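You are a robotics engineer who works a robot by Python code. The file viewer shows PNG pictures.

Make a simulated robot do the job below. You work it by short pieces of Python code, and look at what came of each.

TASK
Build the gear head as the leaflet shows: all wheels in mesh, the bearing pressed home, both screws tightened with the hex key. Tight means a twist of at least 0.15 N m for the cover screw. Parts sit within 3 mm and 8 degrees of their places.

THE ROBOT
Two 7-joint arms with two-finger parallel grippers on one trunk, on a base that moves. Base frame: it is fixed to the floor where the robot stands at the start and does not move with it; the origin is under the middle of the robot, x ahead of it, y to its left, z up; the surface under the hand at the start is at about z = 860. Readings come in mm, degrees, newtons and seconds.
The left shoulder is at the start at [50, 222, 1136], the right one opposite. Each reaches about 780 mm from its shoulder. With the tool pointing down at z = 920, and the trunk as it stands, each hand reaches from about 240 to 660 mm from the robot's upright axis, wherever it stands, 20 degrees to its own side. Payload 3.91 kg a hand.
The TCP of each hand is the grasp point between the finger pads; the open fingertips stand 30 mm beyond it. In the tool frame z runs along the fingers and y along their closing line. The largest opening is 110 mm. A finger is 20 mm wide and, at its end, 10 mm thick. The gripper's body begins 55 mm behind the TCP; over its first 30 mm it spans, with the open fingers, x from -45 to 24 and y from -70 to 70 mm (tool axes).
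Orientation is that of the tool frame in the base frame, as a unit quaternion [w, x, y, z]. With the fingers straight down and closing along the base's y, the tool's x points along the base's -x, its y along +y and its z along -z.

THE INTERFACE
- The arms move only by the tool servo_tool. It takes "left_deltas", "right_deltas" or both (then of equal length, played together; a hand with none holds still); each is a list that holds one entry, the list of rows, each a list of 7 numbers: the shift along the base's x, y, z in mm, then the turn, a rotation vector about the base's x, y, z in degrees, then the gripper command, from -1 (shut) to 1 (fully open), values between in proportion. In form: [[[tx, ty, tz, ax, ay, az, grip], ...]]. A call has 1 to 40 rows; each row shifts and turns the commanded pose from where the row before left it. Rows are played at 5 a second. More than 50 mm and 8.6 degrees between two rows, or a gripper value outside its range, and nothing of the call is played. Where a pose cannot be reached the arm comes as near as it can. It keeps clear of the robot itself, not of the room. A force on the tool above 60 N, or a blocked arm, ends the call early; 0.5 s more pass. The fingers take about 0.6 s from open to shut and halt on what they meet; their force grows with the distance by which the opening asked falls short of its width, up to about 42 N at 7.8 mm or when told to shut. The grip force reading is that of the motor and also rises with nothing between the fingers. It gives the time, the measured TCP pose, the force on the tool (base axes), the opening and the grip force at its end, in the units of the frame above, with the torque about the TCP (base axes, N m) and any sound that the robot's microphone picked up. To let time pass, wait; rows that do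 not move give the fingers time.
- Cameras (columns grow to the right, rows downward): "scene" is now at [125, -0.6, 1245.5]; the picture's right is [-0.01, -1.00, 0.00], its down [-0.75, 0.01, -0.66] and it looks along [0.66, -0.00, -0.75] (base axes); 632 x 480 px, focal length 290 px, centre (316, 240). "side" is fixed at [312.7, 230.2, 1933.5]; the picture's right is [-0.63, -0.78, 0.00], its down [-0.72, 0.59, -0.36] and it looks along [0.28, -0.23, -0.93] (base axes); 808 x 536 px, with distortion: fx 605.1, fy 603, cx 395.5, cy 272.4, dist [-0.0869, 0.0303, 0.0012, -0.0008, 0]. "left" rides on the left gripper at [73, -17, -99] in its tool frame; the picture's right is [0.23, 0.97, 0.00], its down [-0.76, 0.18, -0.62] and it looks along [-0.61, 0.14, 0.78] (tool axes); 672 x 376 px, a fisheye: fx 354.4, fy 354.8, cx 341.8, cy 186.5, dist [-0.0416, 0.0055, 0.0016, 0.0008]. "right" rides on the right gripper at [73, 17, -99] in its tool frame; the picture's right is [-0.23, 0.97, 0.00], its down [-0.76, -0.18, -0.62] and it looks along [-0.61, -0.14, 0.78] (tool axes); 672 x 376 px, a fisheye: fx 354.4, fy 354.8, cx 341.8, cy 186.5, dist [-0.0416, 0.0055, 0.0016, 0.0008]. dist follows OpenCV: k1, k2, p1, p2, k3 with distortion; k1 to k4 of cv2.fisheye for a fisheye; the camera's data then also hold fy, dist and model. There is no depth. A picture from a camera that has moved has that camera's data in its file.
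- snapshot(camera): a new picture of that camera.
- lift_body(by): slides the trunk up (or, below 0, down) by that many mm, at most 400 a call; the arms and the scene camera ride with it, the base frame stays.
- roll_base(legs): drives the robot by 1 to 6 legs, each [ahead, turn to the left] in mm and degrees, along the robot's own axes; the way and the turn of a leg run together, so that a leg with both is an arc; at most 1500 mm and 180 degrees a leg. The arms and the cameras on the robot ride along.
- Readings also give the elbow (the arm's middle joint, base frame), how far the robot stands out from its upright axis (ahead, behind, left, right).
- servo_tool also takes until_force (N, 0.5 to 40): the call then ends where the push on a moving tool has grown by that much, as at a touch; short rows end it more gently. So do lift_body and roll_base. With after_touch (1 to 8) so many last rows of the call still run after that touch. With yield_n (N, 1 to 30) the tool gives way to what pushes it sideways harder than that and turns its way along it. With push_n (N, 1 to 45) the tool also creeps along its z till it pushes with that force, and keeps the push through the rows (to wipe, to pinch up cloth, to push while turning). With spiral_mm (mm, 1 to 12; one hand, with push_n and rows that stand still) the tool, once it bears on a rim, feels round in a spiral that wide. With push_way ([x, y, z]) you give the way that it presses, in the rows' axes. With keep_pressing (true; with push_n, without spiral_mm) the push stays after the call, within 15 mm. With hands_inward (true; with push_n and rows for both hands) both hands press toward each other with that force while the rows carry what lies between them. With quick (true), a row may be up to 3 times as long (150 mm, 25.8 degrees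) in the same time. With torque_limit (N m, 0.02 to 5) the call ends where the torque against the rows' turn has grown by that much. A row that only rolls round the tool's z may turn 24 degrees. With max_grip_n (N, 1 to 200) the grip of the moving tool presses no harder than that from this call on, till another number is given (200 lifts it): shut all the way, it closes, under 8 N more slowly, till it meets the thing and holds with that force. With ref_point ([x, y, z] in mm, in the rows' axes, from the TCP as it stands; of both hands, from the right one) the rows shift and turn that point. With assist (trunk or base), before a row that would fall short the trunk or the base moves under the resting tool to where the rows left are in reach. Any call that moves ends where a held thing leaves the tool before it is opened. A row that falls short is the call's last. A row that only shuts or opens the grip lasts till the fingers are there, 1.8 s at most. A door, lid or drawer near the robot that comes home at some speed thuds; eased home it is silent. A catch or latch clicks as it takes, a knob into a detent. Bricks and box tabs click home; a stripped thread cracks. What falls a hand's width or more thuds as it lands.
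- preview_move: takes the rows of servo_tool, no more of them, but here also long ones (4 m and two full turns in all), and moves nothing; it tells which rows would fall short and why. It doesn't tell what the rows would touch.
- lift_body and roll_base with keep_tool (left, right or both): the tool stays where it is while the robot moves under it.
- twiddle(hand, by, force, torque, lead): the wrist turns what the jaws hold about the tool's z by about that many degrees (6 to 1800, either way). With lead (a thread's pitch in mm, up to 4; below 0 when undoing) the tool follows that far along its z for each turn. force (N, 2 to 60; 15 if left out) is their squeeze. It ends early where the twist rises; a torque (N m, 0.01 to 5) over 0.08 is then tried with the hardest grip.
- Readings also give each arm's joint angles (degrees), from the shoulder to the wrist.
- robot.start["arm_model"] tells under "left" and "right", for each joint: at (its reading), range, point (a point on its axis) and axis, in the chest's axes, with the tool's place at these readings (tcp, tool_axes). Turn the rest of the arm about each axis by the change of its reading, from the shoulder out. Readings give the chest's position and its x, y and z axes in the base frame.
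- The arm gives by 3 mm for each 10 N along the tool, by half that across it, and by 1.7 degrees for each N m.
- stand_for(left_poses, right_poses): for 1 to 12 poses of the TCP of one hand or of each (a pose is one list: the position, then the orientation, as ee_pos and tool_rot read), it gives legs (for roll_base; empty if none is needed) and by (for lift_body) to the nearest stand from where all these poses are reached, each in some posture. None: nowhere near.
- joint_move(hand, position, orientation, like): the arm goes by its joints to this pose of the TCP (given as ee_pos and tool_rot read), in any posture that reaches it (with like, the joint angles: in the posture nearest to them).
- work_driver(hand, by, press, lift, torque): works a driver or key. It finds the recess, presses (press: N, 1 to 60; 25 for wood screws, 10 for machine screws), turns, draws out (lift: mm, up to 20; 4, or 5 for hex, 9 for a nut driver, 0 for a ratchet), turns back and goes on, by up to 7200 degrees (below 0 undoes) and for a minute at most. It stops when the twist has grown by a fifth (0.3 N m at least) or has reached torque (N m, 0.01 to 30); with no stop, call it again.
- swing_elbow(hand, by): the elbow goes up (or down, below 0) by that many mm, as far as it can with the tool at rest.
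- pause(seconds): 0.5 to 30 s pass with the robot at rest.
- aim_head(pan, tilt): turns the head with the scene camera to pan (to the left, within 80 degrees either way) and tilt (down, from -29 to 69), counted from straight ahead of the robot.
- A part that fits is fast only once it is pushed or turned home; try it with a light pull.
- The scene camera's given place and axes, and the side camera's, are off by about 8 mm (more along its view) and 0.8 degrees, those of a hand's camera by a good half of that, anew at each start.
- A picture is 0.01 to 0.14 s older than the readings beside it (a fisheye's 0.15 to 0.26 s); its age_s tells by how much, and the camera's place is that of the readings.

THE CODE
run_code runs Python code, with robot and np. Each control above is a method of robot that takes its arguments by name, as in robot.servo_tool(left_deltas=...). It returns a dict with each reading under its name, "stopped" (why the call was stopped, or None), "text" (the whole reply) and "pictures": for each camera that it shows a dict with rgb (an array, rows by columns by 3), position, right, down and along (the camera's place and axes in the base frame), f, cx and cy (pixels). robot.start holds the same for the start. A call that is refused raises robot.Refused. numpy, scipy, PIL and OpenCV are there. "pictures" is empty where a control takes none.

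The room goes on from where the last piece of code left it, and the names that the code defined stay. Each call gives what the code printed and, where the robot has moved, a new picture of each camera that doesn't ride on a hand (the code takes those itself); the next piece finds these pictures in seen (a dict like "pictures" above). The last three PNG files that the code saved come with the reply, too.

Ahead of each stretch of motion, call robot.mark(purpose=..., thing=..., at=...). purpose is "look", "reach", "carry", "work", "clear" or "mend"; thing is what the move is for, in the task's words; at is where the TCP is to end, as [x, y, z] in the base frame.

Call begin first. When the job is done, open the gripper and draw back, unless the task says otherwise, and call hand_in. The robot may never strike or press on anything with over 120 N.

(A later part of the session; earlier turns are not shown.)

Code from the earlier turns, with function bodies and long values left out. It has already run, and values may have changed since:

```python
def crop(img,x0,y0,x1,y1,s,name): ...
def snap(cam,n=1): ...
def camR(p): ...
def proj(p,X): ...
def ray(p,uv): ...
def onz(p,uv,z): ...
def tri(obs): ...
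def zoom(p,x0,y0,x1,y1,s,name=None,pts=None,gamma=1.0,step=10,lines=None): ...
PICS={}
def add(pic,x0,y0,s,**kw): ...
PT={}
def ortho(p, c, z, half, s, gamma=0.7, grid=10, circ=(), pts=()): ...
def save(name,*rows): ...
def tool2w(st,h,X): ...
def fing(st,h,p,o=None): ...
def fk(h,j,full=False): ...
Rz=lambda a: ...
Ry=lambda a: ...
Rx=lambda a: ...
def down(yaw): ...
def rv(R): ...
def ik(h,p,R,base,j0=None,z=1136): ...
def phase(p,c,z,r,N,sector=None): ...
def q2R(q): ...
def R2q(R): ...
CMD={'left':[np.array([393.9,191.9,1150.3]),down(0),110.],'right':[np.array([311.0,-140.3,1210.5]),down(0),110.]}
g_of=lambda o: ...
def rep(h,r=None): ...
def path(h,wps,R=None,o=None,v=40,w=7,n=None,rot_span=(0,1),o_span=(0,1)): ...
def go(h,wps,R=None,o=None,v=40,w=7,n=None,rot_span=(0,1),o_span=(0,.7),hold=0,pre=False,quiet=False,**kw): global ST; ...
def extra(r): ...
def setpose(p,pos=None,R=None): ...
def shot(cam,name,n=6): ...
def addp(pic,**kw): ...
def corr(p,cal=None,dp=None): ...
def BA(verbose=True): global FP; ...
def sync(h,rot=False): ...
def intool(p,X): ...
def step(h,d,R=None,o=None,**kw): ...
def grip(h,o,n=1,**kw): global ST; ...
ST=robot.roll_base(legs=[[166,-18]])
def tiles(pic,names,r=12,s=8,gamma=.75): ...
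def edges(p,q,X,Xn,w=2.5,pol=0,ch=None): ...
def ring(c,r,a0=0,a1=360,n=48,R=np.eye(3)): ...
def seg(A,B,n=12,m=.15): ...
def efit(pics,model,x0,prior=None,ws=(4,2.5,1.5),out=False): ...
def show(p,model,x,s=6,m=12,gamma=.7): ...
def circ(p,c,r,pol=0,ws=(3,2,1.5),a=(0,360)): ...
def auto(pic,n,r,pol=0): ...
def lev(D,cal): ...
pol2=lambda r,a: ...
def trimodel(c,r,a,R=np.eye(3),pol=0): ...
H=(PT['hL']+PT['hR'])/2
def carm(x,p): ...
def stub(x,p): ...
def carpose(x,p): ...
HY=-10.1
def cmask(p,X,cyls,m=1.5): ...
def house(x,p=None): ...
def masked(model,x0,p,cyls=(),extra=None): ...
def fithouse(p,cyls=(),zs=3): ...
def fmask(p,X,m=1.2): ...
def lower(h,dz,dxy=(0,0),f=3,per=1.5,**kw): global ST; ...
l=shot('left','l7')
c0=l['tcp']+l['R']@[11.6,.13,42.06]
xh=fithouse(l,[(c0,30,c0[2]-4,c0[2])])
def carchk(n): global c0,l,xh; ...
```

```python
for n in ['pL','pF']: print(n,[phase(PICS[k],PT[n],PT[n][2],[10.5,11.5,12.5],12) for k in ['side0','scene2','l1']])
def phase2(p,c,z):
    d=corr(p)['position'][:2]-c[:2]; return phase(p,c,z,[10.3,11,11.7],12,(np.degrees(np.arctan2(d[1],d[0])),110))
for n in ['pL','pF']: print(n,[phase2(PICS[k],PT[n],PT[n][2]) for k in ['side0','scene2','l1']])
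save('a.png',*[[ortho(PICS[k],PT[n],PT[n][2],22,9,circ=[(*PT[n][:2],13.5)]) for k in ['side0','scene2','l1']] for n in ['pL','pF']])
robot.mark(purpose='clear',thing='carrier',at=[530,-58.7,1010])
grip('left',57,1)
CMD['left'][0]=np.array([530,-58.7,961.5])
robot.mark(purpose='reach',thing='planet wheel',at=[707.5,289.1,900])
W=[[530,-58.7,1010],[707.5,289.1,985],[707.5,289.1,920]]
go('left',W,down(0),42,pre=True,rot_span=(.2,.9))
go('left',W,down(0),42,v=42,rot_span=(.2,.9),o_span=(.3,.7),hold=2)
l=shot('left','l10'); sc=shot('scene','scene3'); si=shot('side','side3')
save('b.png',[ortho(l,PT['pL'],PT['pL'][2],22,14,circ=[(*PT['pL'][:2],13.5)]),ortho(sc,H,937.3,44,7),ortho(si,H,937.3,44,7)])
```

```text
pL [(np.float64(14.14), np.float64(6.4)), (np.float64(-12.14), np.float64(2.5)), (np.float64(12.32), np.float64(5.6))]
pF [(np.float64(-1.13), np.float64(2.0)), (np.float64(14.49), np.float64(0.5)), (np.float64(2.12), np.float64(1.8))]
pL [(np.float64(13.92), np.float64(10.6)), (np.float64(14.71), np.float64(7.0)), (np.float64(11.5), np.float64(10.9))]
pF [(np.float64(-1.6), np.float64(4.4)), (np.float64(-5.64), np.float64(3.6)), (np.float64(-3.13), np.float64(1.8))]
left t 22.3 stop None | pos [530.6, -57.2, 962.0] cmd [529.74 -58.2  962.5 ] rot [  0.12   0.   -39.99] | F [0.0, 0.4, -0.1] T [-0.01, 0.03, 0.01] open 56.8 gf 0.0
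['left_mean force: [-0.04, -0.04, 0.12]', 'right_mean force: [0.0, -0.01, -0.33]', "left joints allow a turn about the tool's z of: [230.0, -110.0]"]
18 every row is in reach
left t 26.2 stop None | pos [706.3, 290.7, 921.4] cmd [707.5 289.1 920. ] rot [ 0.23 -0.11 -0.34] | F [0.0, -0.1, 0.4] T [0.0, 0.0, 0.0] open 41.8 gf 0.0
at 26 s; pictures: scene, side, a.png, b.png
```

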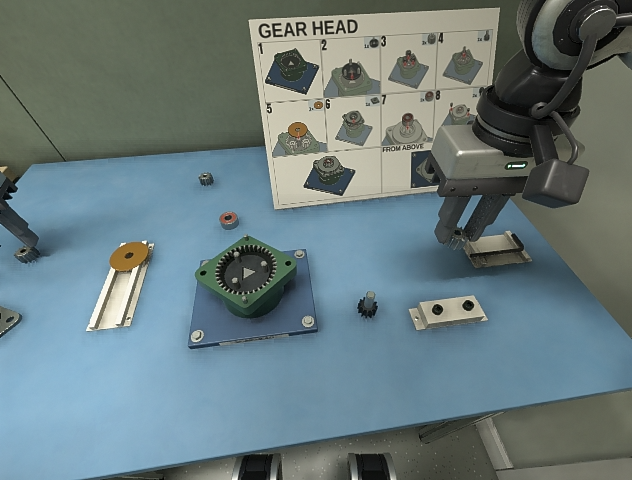

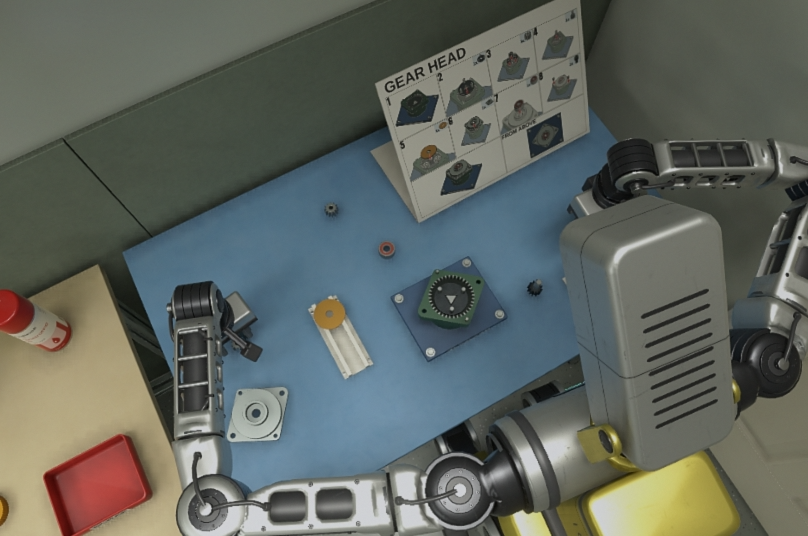

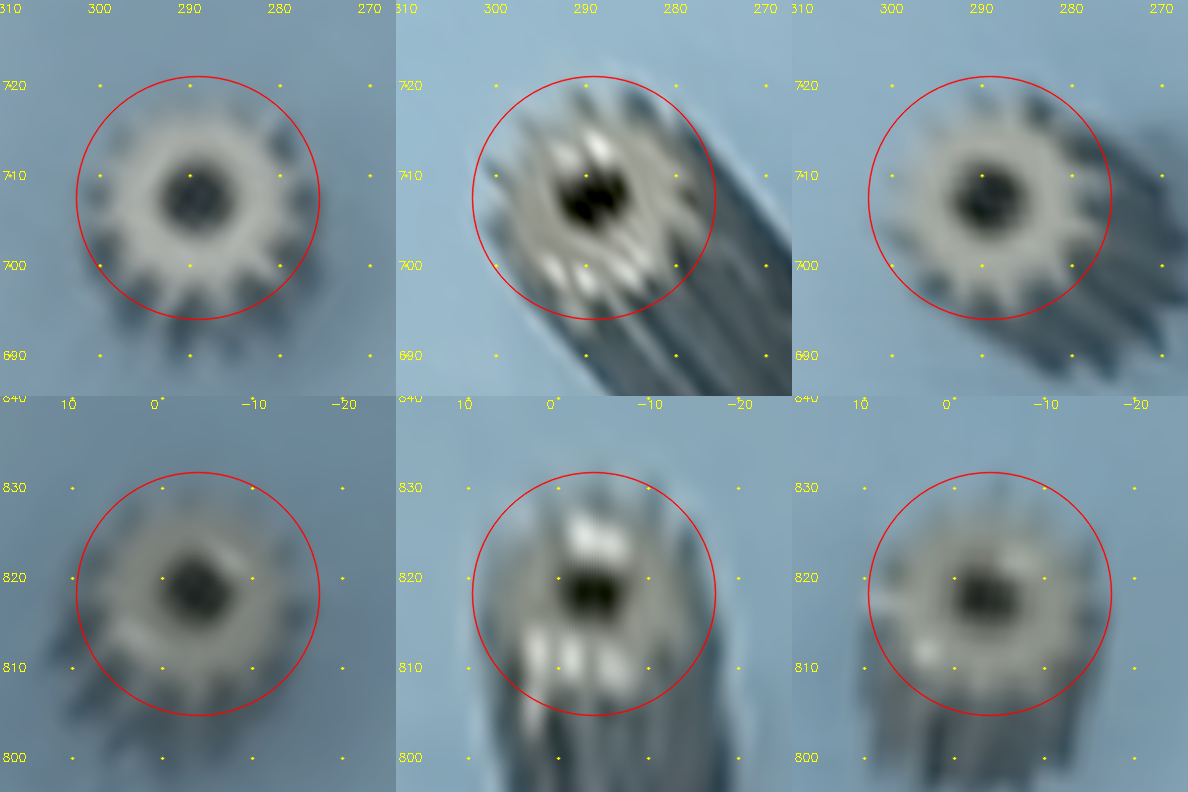

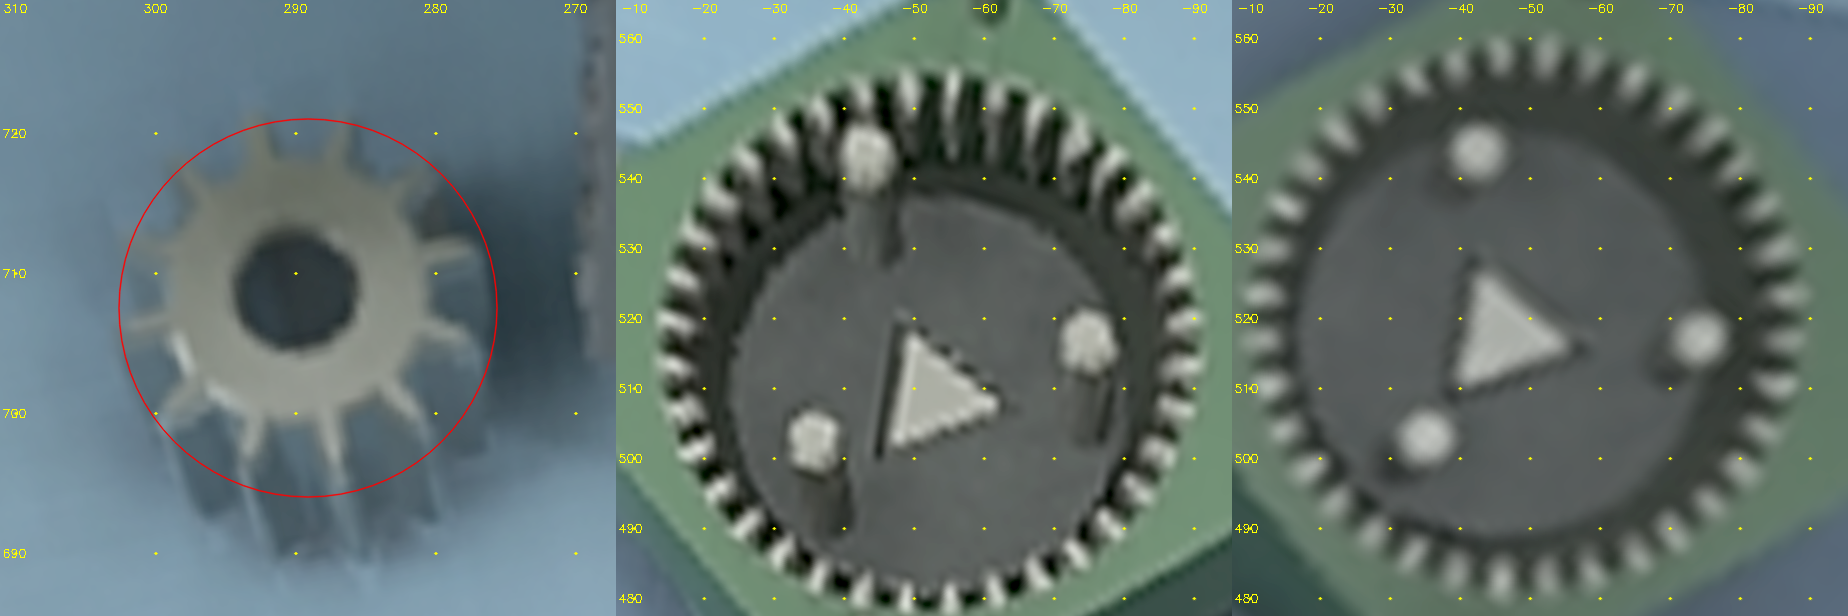

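```python
def gear(x,p=None,hole=True,R0=np.eye(3)):
    c=np.array(x[:3]); A=[];B=[]
    for k in range(12):
        Rk=R0@Rz(x[3]+30*k)
        A.append(seg(c+Rk@[10,-x[5]-.12,0],c+Rk@[12.8,-x[5]+.12,0],3,.1)); A.append(seg(c+Rk@[12.8,x[5]-.12,0],c+Rk@[10,x[5]+.12,0],3,.1))
        B.append(ring(c,x[4],x[3]+30*k+12,x[3]+30*k+21,3,R=R0))
    L=[(np.vstack([a[0] for a in A]),np.vstack([a[1] for a in A]),1,(1,0,-1)),(np.vstack([a[0] for a in B]),np.vstack([a[1] for a in B]),1,(1,0,-1))]
    if hole: L.append(ring(c,x[6],n=30,R=R0))
    return L
T=[]
for k,c,a in [('r2',PT['pN'],-11.2),('r3',[348.3,-176,877],-11.2),('l10',[708.7,290,877.05],14.3)]:
    p=PICS[k]; x=efit(p,gear,[*c,a,9.3,.7,4.35],prior=[3,3,.001,5,1,.2,1],ws=(2.5,1.5,1.2)); print(k,x,efit.rms,intool(p,x[:3]))
    L=np.vstack([proj(corr(p),c[0]) for c in gear(x)]); T.append(zoom(p,*(L.min(0)-6),*(L.max(0)+6),7,pts=L,gamma=.7))
save('a.png',T)
l=PICS['l10']; d=x[:3]-l['tcp']
step('left',[d[0]-.2,d[1],-22],down(-.5),v=12,hold=1)
grip('left',0,2,max_grip_n=22)
l=shot('left','l11'); x=efit(l,gear,[*l['tcp'][:2],877.05,14.3,9.3,.7,4.35],prior=[3,3,.001,5,1,.2,1],ws=(4,2.5,1.5,1.2)); print(x,efit.rms,intool(l,x[:3]))
L=np.vstack([proj(corr(l),c[0]) for c in gear(x)]); zoom(l,*(L.min(0)-26),*(L.max(0)+26),7,'b.png',pts=L,gamma=.7)
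```

```text
r2 [ 347.82 -176.82  877.06  -11.1     9.61    0.96    4.32] 0.15300191204759878 [ 0.07  2.1  34.63]
r3 [ 348.26 -176.08  877.    -10.36    9.78    0.86    4.55] 0.2164419117666846 [-0.2  -0.24 24.2 ]
l10 [708.8  290.01 877.05  13.53   9.66   0.9    4.49] 0.15164284200075723 [-2.42 -0.86 44.35]
left t 27.5 stop None | pos [709.9, 288.8, 899.5] cmd [709.8  288.41 898.  ] rot [ 0.23  0.   -0.92] | F [-0.3, -0.3, 0.4] T [0.02, 0.01, -0.01] open 41.8 gf 0.0
left t 28.7 stop None | pos [710.0, 288.7, 899.4] cmd [709.8  288.41 898.  ] rot [ 0.23  0.   -0.92] | F [-0.7, -0.3, 1.3] T [-0.01, 0.03, 0.02] open 26.0 gf 20.5
['left_mean force: [-0.13, -0.09, -0.12]', 'right_mean force: [-0.09, -0.06, -0.48]', "left joints allow a turn about the tool's z of: [200.0, -140.0]"]
[709.56 289.11 877.05  13.44   9.69   0.85   4.58] 0.1706084334553543 [ 0.45  0.31 22.35]
at 29 s; pictures: scene, side, a.png, b.png
```

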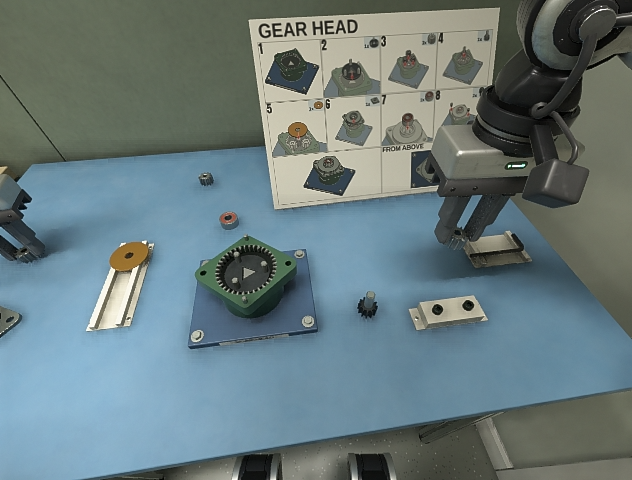

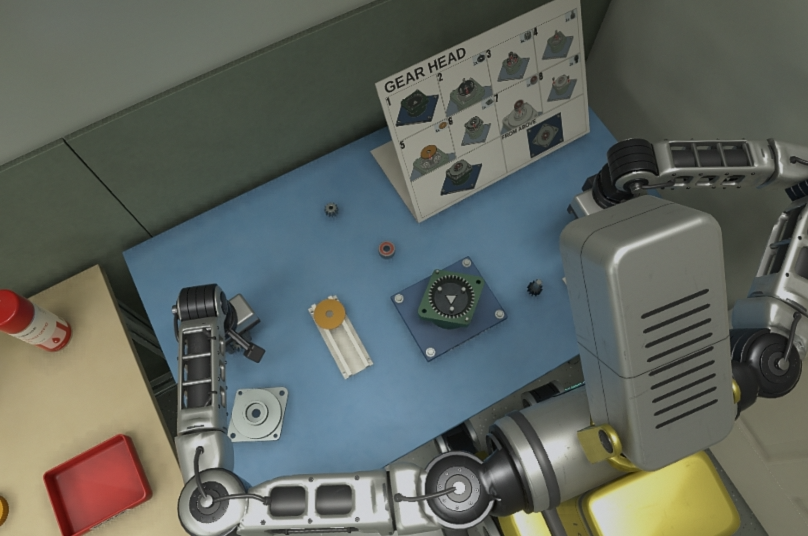

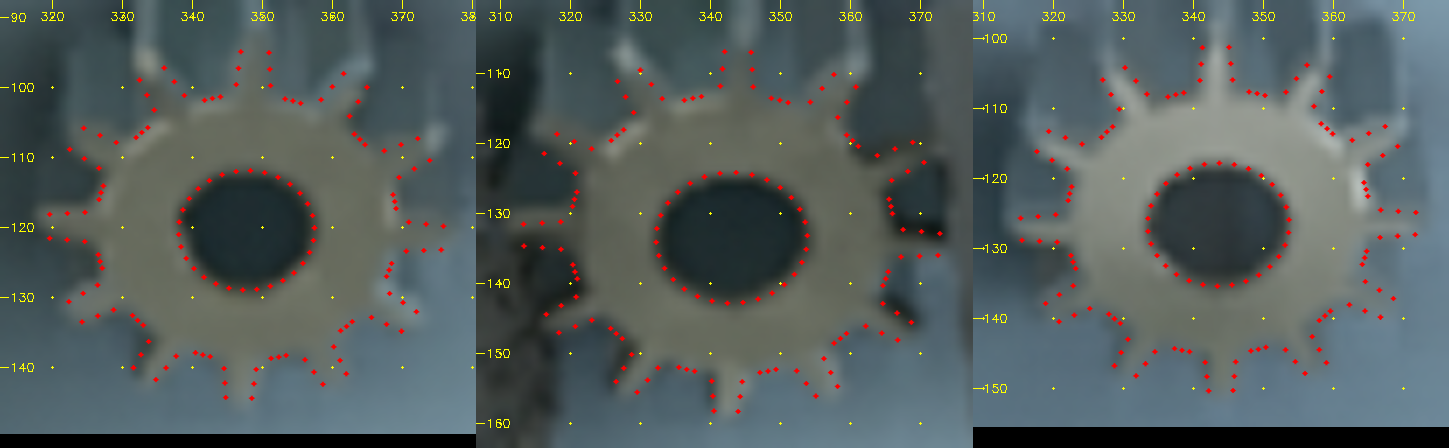

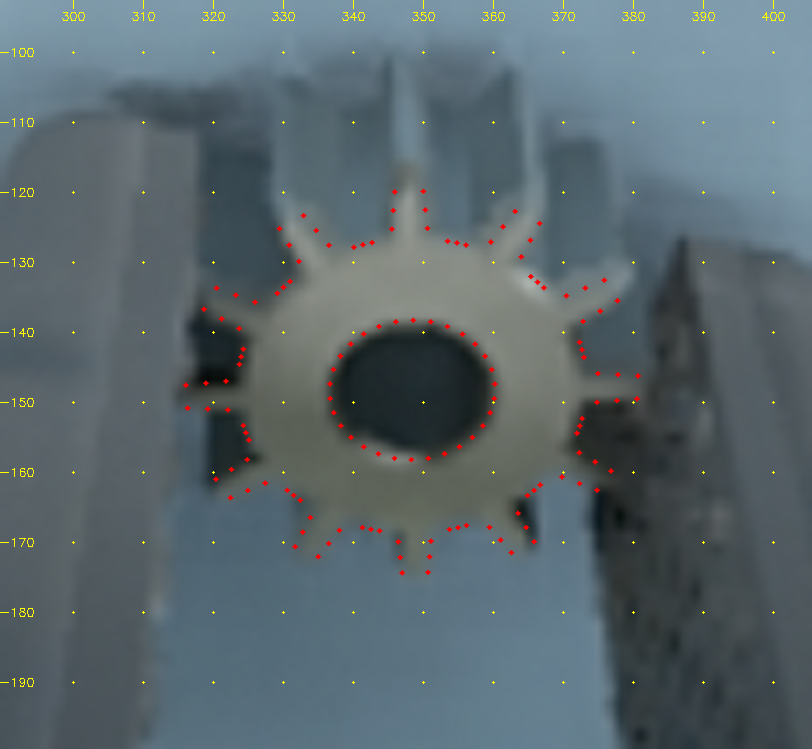

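```python
HELD={'right':(np.array([.7,-.03,22.7]),15.6),'left':(np.array([.66,.25,22.0]),14.4)}
robot.mark(purpose='carry',thing='planet wheel',at=[517.6,-74.8,961])
CMD['right'][0]=np.array([452.3,-302,1008.3])
W=[[517.6,-74.8,1010],[517.6,-74.8,983]]
go('right',W,down(4.3),pre=True)
go('right',W,down(4.3),v=36,hold=2)
PINA={'R':-100.1,'F':19.9,'N':139.9}; DONE=[]
def pins(x,p=None): return [ring(np.array([x[0],x[1],x[2]])+pol2(24,a+x[3]),3.05,n=20)+(1,) for k,a in PINA.items()]
def plchk(h,n,k):
    global p,c0,xh,xp
    p=shot(h,n); c0=p['tcp']+p['R']@HELD[h][0]
    cy=[(c0,13.5,c0[2]-17.5,c0[2])]
    xh=fithouse(p,cy+[(H+pol2(24,PINA[j]),13.5,920,937.3) for j in DONE]+[(H+pol2(24,PINA[j]),3.8,920,937.3) for j in PINA])
    x0=[xh[0]+CO[0],xh[1]+CO[1],xh[2]+6.9,0]; m=masked(pins,x0,p,cy)
    xp=efit(p,m,x0,prior=[.5,.5,.01,.3],ws=(2,1.5,1.2)); print('pins',xp,'off',xp[:2]-xh[:2])
    t=np.array(xp[:3])+pol2(24,PINA[k]+xp[3]); e=t-c0; print('planet top',c0,'err',e)
    L=np.vstack([proj(corr(p),c[0]) for c in fithouse.m(xh,p)+m(xp,p)])
    u,v=proj(corr(p),H); zoom(p,u-150,v-100,u+150,v+110,5,'a.png',gamma=.7,step=20,pts=L)
    return e
CO=np.array([-.45,.25])
e=plchk('right','r5','R')
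```

```text
10 every row is in reach
right t 31.6 stop None | pos [520.3, -76.1, 981.2] cmd [517.6 -74.8 983. ] rot [0.11 0.   4.59] | F [-0.5, 0.8, -1.0] T [0.01, 0.01, -0.03] open 25.8 gf 20.2
house [521.8  -52.01 930.87  -9.55   4.06   0.84] d [ 0.28 -0.63  0.46] rms 0.12 [0.06 0.03 0.11 0.03]
pins [521.6  -51.67 937.77  -0.03] off [-0.2   0.34]
planet top [519.6  -76.14 958.5 ] err [ -2.22   0.84 -20.73]
at 32 s; pictures: scene, side, a.png
```

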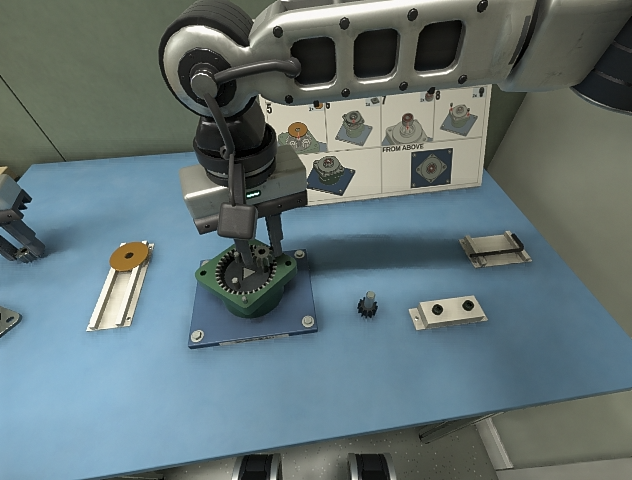

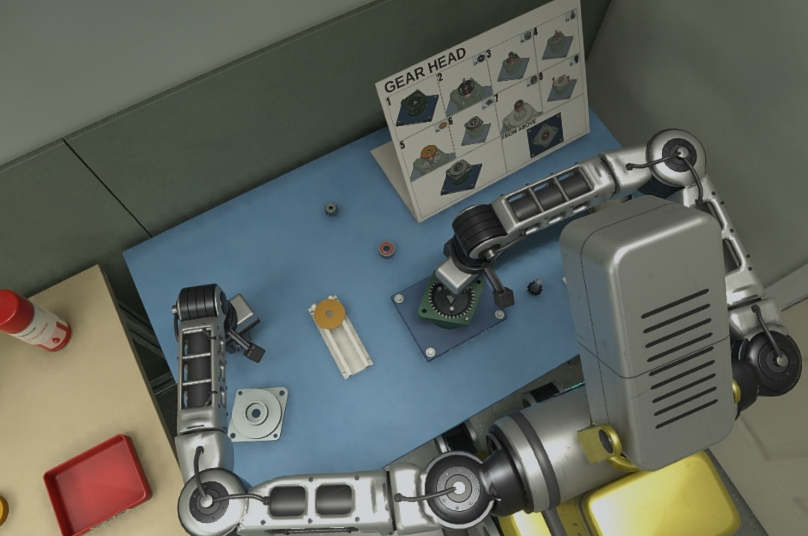

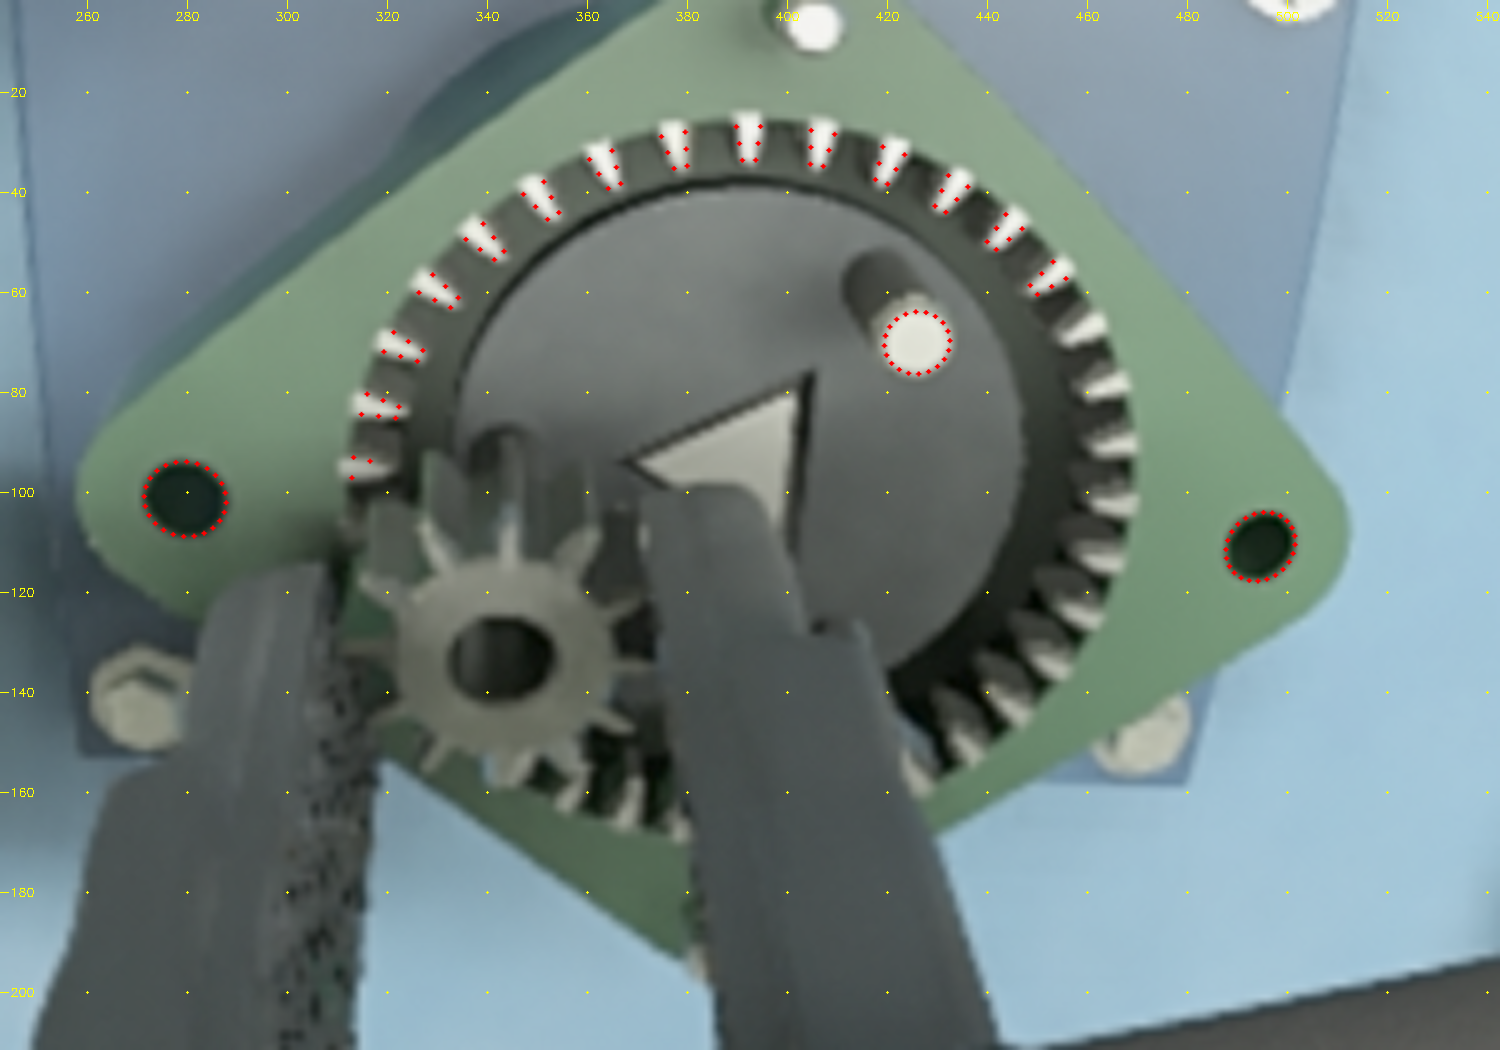

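```python
def plchk(h,n,k):
    global p,c0,xh,xp
    p=shot(h,n); c0=p['tcp']+p['R']@HELD[h][0]
    cy=[(c0,13.5,c0[2]-17.5,c0[2])]
    xh=fithouse(p,cy+[(H+pol2(24,PINA[j]),13.5,920,937.3) for j in DONE]+[(H+pol2(24,PINA[j]),3.8,920,937.3) for j in PINA])
    xp=np.array([xh[0]+CO[0],xh[1]+CO[1],xh[2]+6.9,xh[3]-HY])
    t=np.array(xp[:3])+pol2(24,PINA[k]+xp[3]); e=t-c0; print('planet top',c0,'err',e)
    L=np.vstack([proj(corr(p),c[0]) for c in fithouse.m(xh,p)+pins(xp,p)+[ring(c0,4.5,n=20)]])
    u,v=proj(corr(p),H); zoom(p,u-150,v-100,u+150,v+110,5,'a.png',gamma=.7,step=20,pts=L)
    return e
CO=np.array([-.25,.35])
step('right',[-1.9,1.0,-1.8],n=2,hold=1)
e=plchk('right','r6','R')
```

```text
right t 32.2 stop None | pos [516.5, -74.7, 978.6] cmd [515.7 -73.8 981.2] rot [0.11 0.   4.59] | F [-0.2, 0.2, -0.3] T [-0.01, -0.03, 0.02] open 25.8 gf 20.3
house [520.46 -51.39 929.93 -10.1    4.05   0.83] d [-1.06 -0.01 -0.49] rms 0.14 [0.06 0.03 0.12 0.04]
planet top [515.8  -74.74 955.9 ] err [  0.19   0.07 -19.07]
at 32 s; pictures: scene, side, a.png
```

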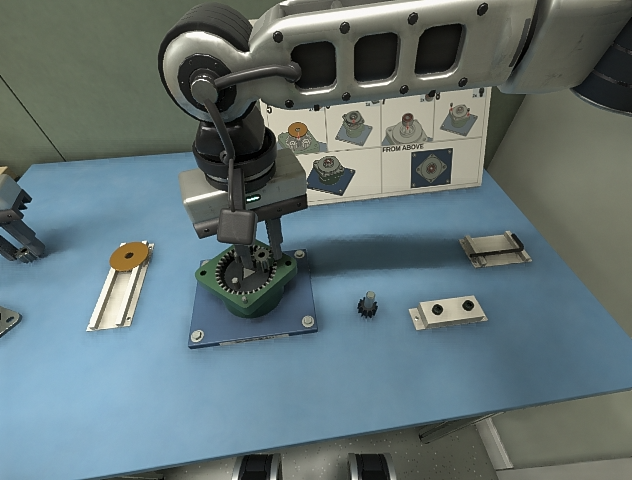

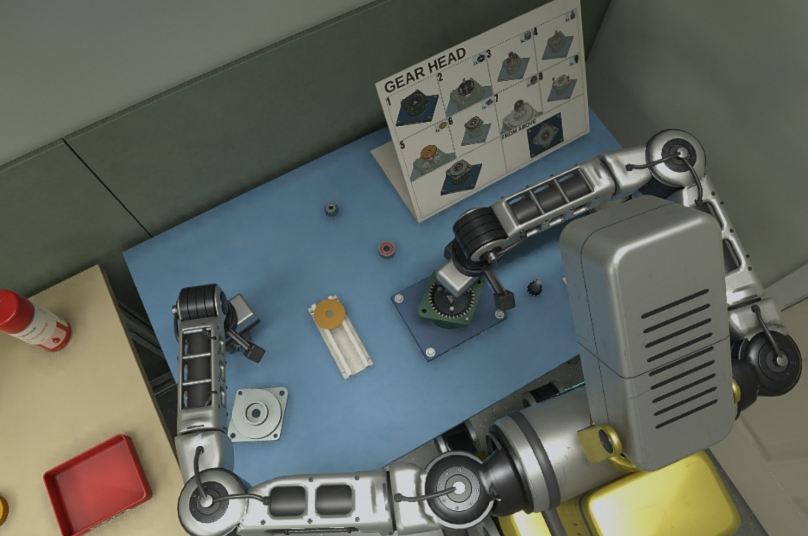

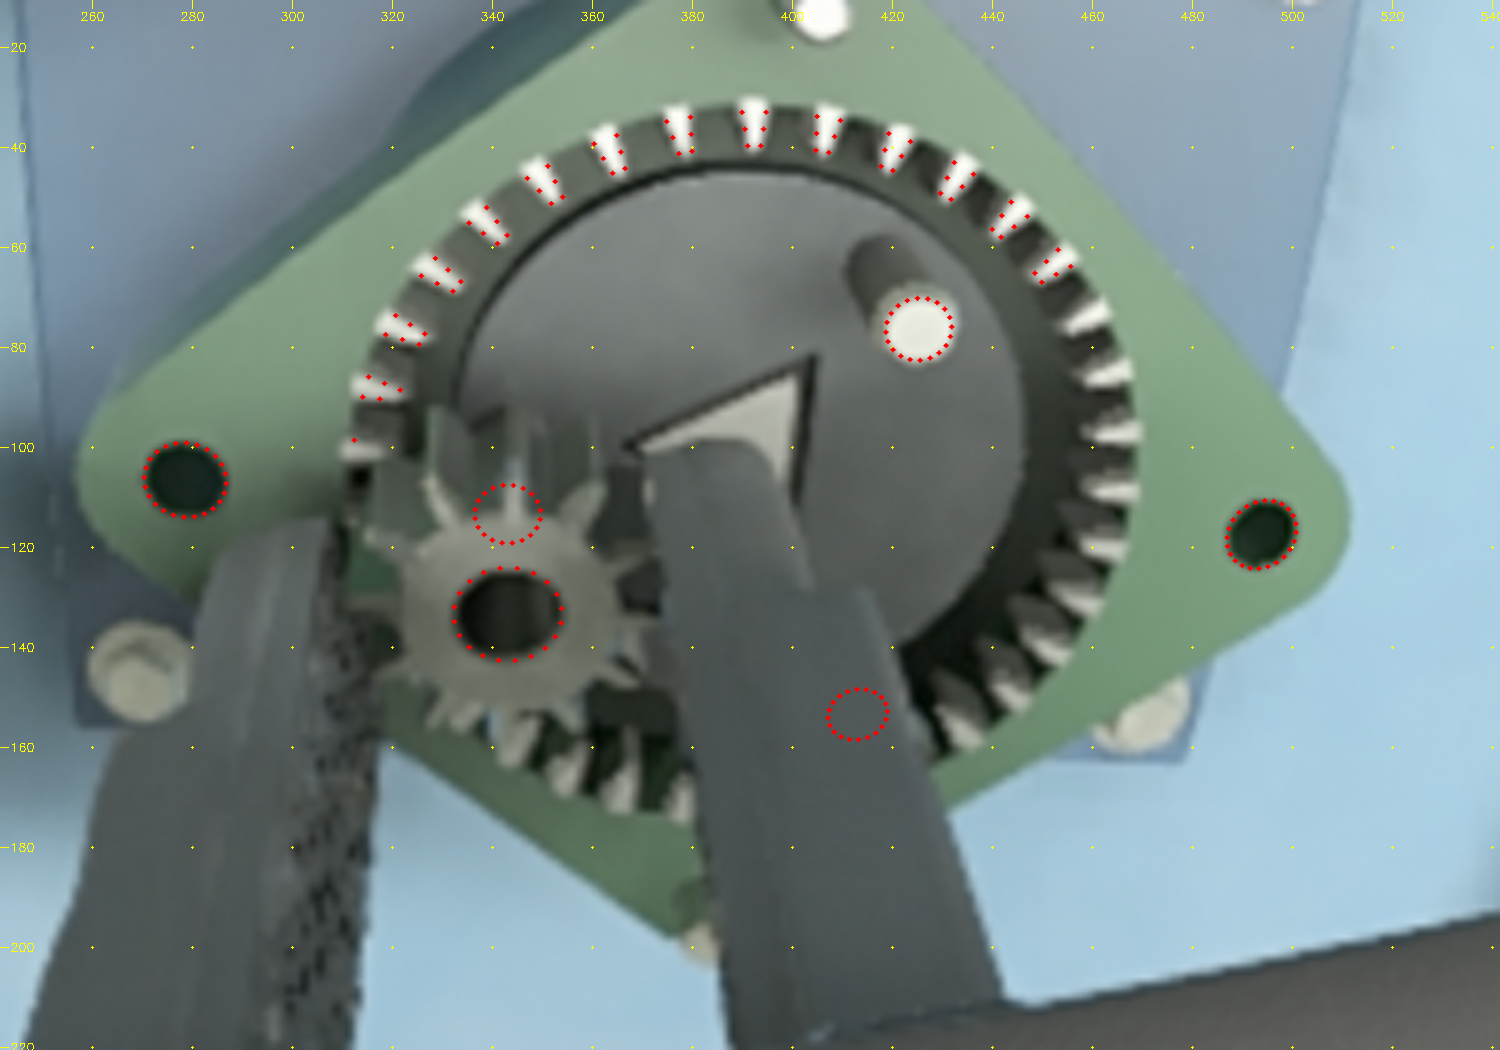

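```python
lower('right',18.5,(.1,0),f=5,per=2.1)
e=plchk('right','r7','R')
```

```text
right t 33.5 stop stopped in row 4 (right hand): the force on the tool changed by as much as was asked; the commanded pose now lies on the row's line, as far along as the tool got | pos [516.6, -73.8, 978.3] cmd [515.8 -73.8 978.3] rot [0.11 0.   4.59] | F [-0.1, 0.1, -0.3] T [0.0, -0.01, -0.02] open 25.8 gf 19.9
["right joints allow a turn about the tool's z of: [310.0, -60.0]", "stopped in row 4 (right hand): the force on the tool changed by as much as was asked; the commanded pose now lies on the row's line, as far along as the tool got"]
house [522.35 -51.1  930.95 -10.15   4.06   0.85] d [0.83 0.28 0.54] rms 0.13 [0.07 0.03 0.12 0.03]
planet top [515.9  -73.84 955.6 ] err [  1.96  -0.53 -17.75]
at 33 s; pictures: scene, side, a.png
```

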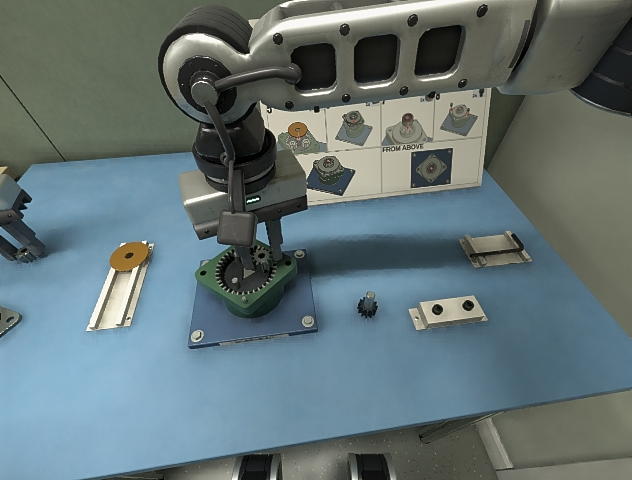

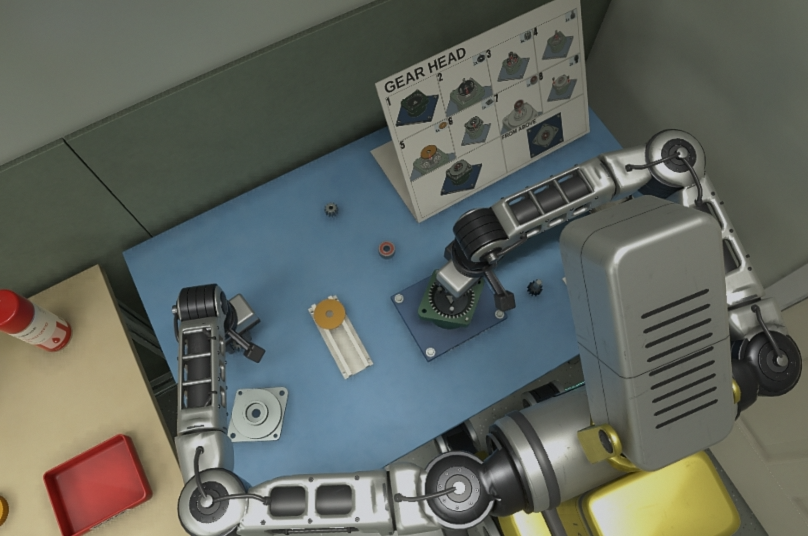

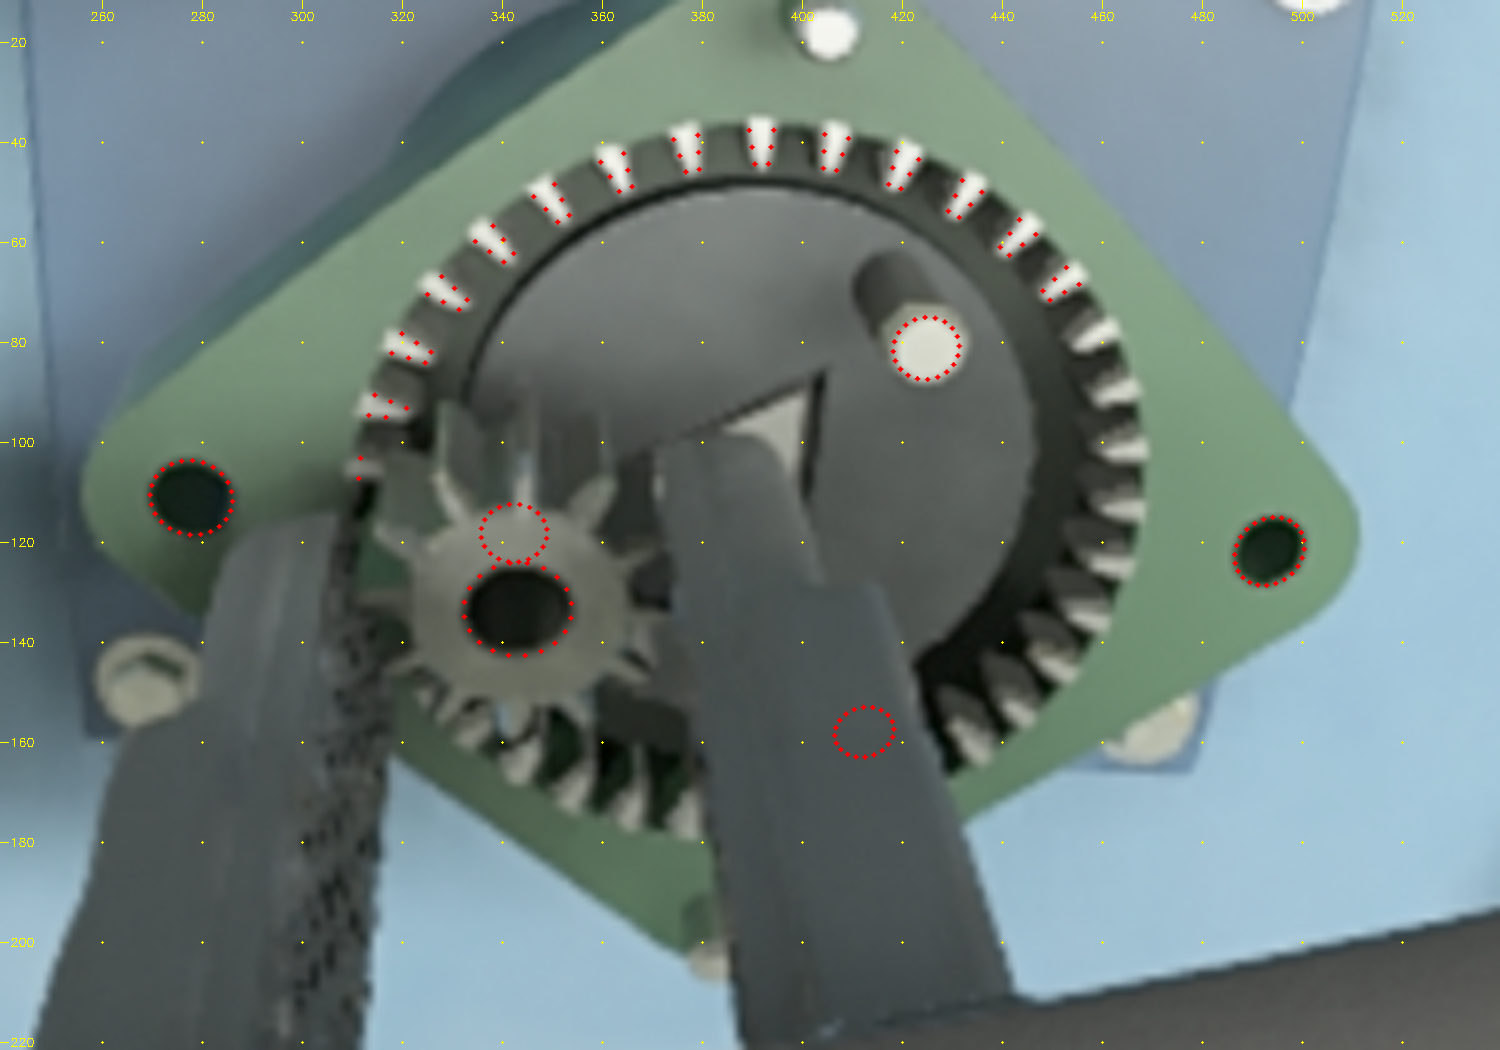

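```python
import time
r=robot.snapshot(camera='right'); print({k:v for k,v in r.items() if k!='pictures'},r['pictures']['right']['age_s'],r['pictures']['right']['position'],PICS['r7']['given'],PICS['r6']['given'],PICS['r5']['given'])
for k in ['r5','r6','r7']: s=PICS[k]['st']; print(s['right_joint angles'],Rz(-17.75)@fk('right',s['right_joint angles'])[0]+[164.3,-26.5,1136],s['chest position'],PICS[k]['sd'])
_shot2=shot
def shot(cam,name,n=6):
    time.sleep(.5); robot.snapshot(camera=cam); return _shot2(cam,name,n)
step('right',[1.96,-.53,.2],n=1,hold=2)
e=plchk('right','r8','R'); s=ST; print(s['right_joint angles'],Rz(-17.75)@fk('right',s['right_joint angles'])[0]+[164.3,-26.5,1136],s['chest position'],p['given'])
```

```text
{'stopped': None, 'text': 'taken', 'taken': ''} 0.168 [ 443.8  -63.4 1076.7] [ 443.8  -63.4 1076.7] [ 443.   -62.5 1076.9] [ 447.   -64.5 1079. ]
[101.6, 4.7, -94.8, 97.5, -79.0, 84.7, -110.5] [519.15 -75.97 981.89] [164.6, -26.8, 1134.8] 6.207520484924316
[101.5, 4.7, -94.9, 98.3, -79.2, 84.5, -109.7] [515.55 -74.96 980.06] [164.6, -26.7, 1134.8] 3.9130334854125977
[101.4, 4.7, -94.9, 98.4, -79.3, 84.4, -109.5] [515.18 -74.54 979.44] [164.6, -26.8, 1134.8] 3.8421857357025146
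right t 34.1 stop None | pos [517.5, -74.9, 978.6] cmd [517.76 -74.33 978.5 ] rot [0.11 0.   4.59] | F [-0.5, -0.4, -1.2] T [0.0, -0.01, -0.02] open 25.8 gf 19.3
house [521.49 -51.56 930.37 -10.08   4.08   0.82] d [-0.03 -0.18 -0.04] rms 0.14 [0.06 0.03 0.11 0.03]
planet top [516.8  -74.94 955.9 ] err [  0.23   0.1  -18.63]
[101.4, 4.7, -94.9, 98.0, -79.2, 84.5, -110.0] [516.84 -75.19 979.82] [164.6, -26.7, 1134.8] [ 443.6  -63.8 1076.9]
at 34 s; pictures: scene, side, a.png
```

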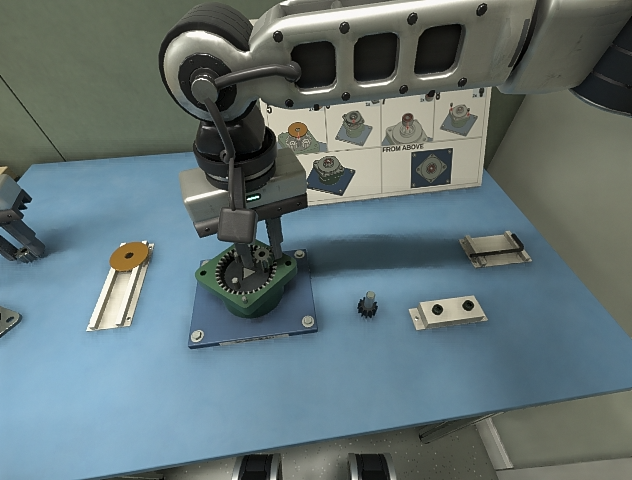

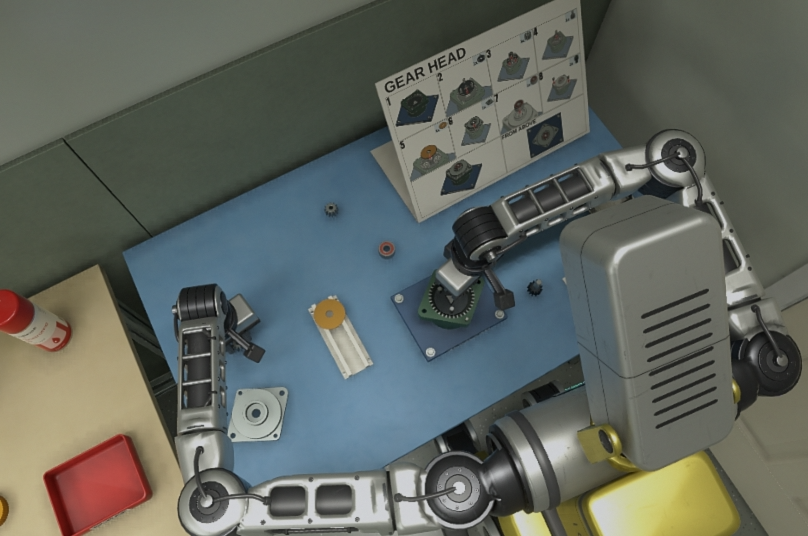

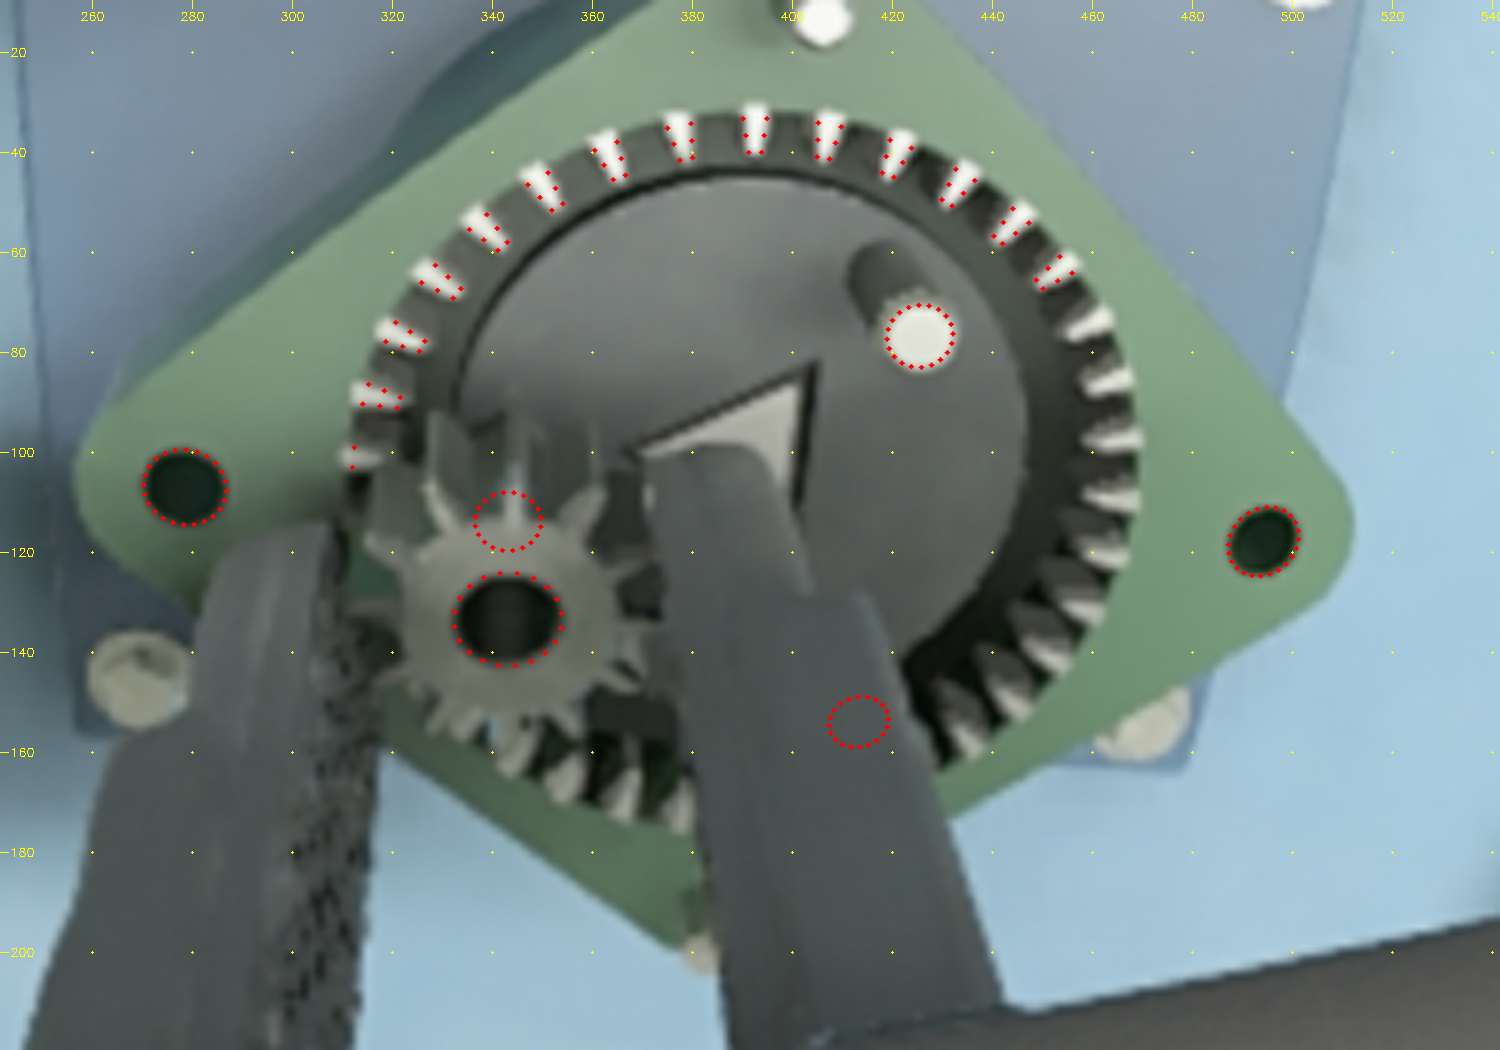

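```python
lower('right',18.3,(.3,0),f=5,per=2.1)
e=plchk('right','r9','R')
```

```text
right t 36.2 stop None | pos [519.2, -75.2, 960.4] cmd [518.06 -74.33 960.2 ] rot [0.11 0.   4.59] | F [-0.9, -0.3, 0.6] T [-0.01, 0.0, -0.01] open 25.8 gf 20.0
["right joints allow a turn about the tool's z of: [310.0, -60.0]"]
house [521.98 -51.47 927.59 -10.05   4.06   0.8 ] d [ 0.46 -0.09 -2.82] rms 0.14 [0.06 0.03 0.1  0.03]
planet top [518.5  -75.24 937.7 ] err [-0.96  0.49 -3.21]
at 36 s; pictures: scene, side, a.png
```

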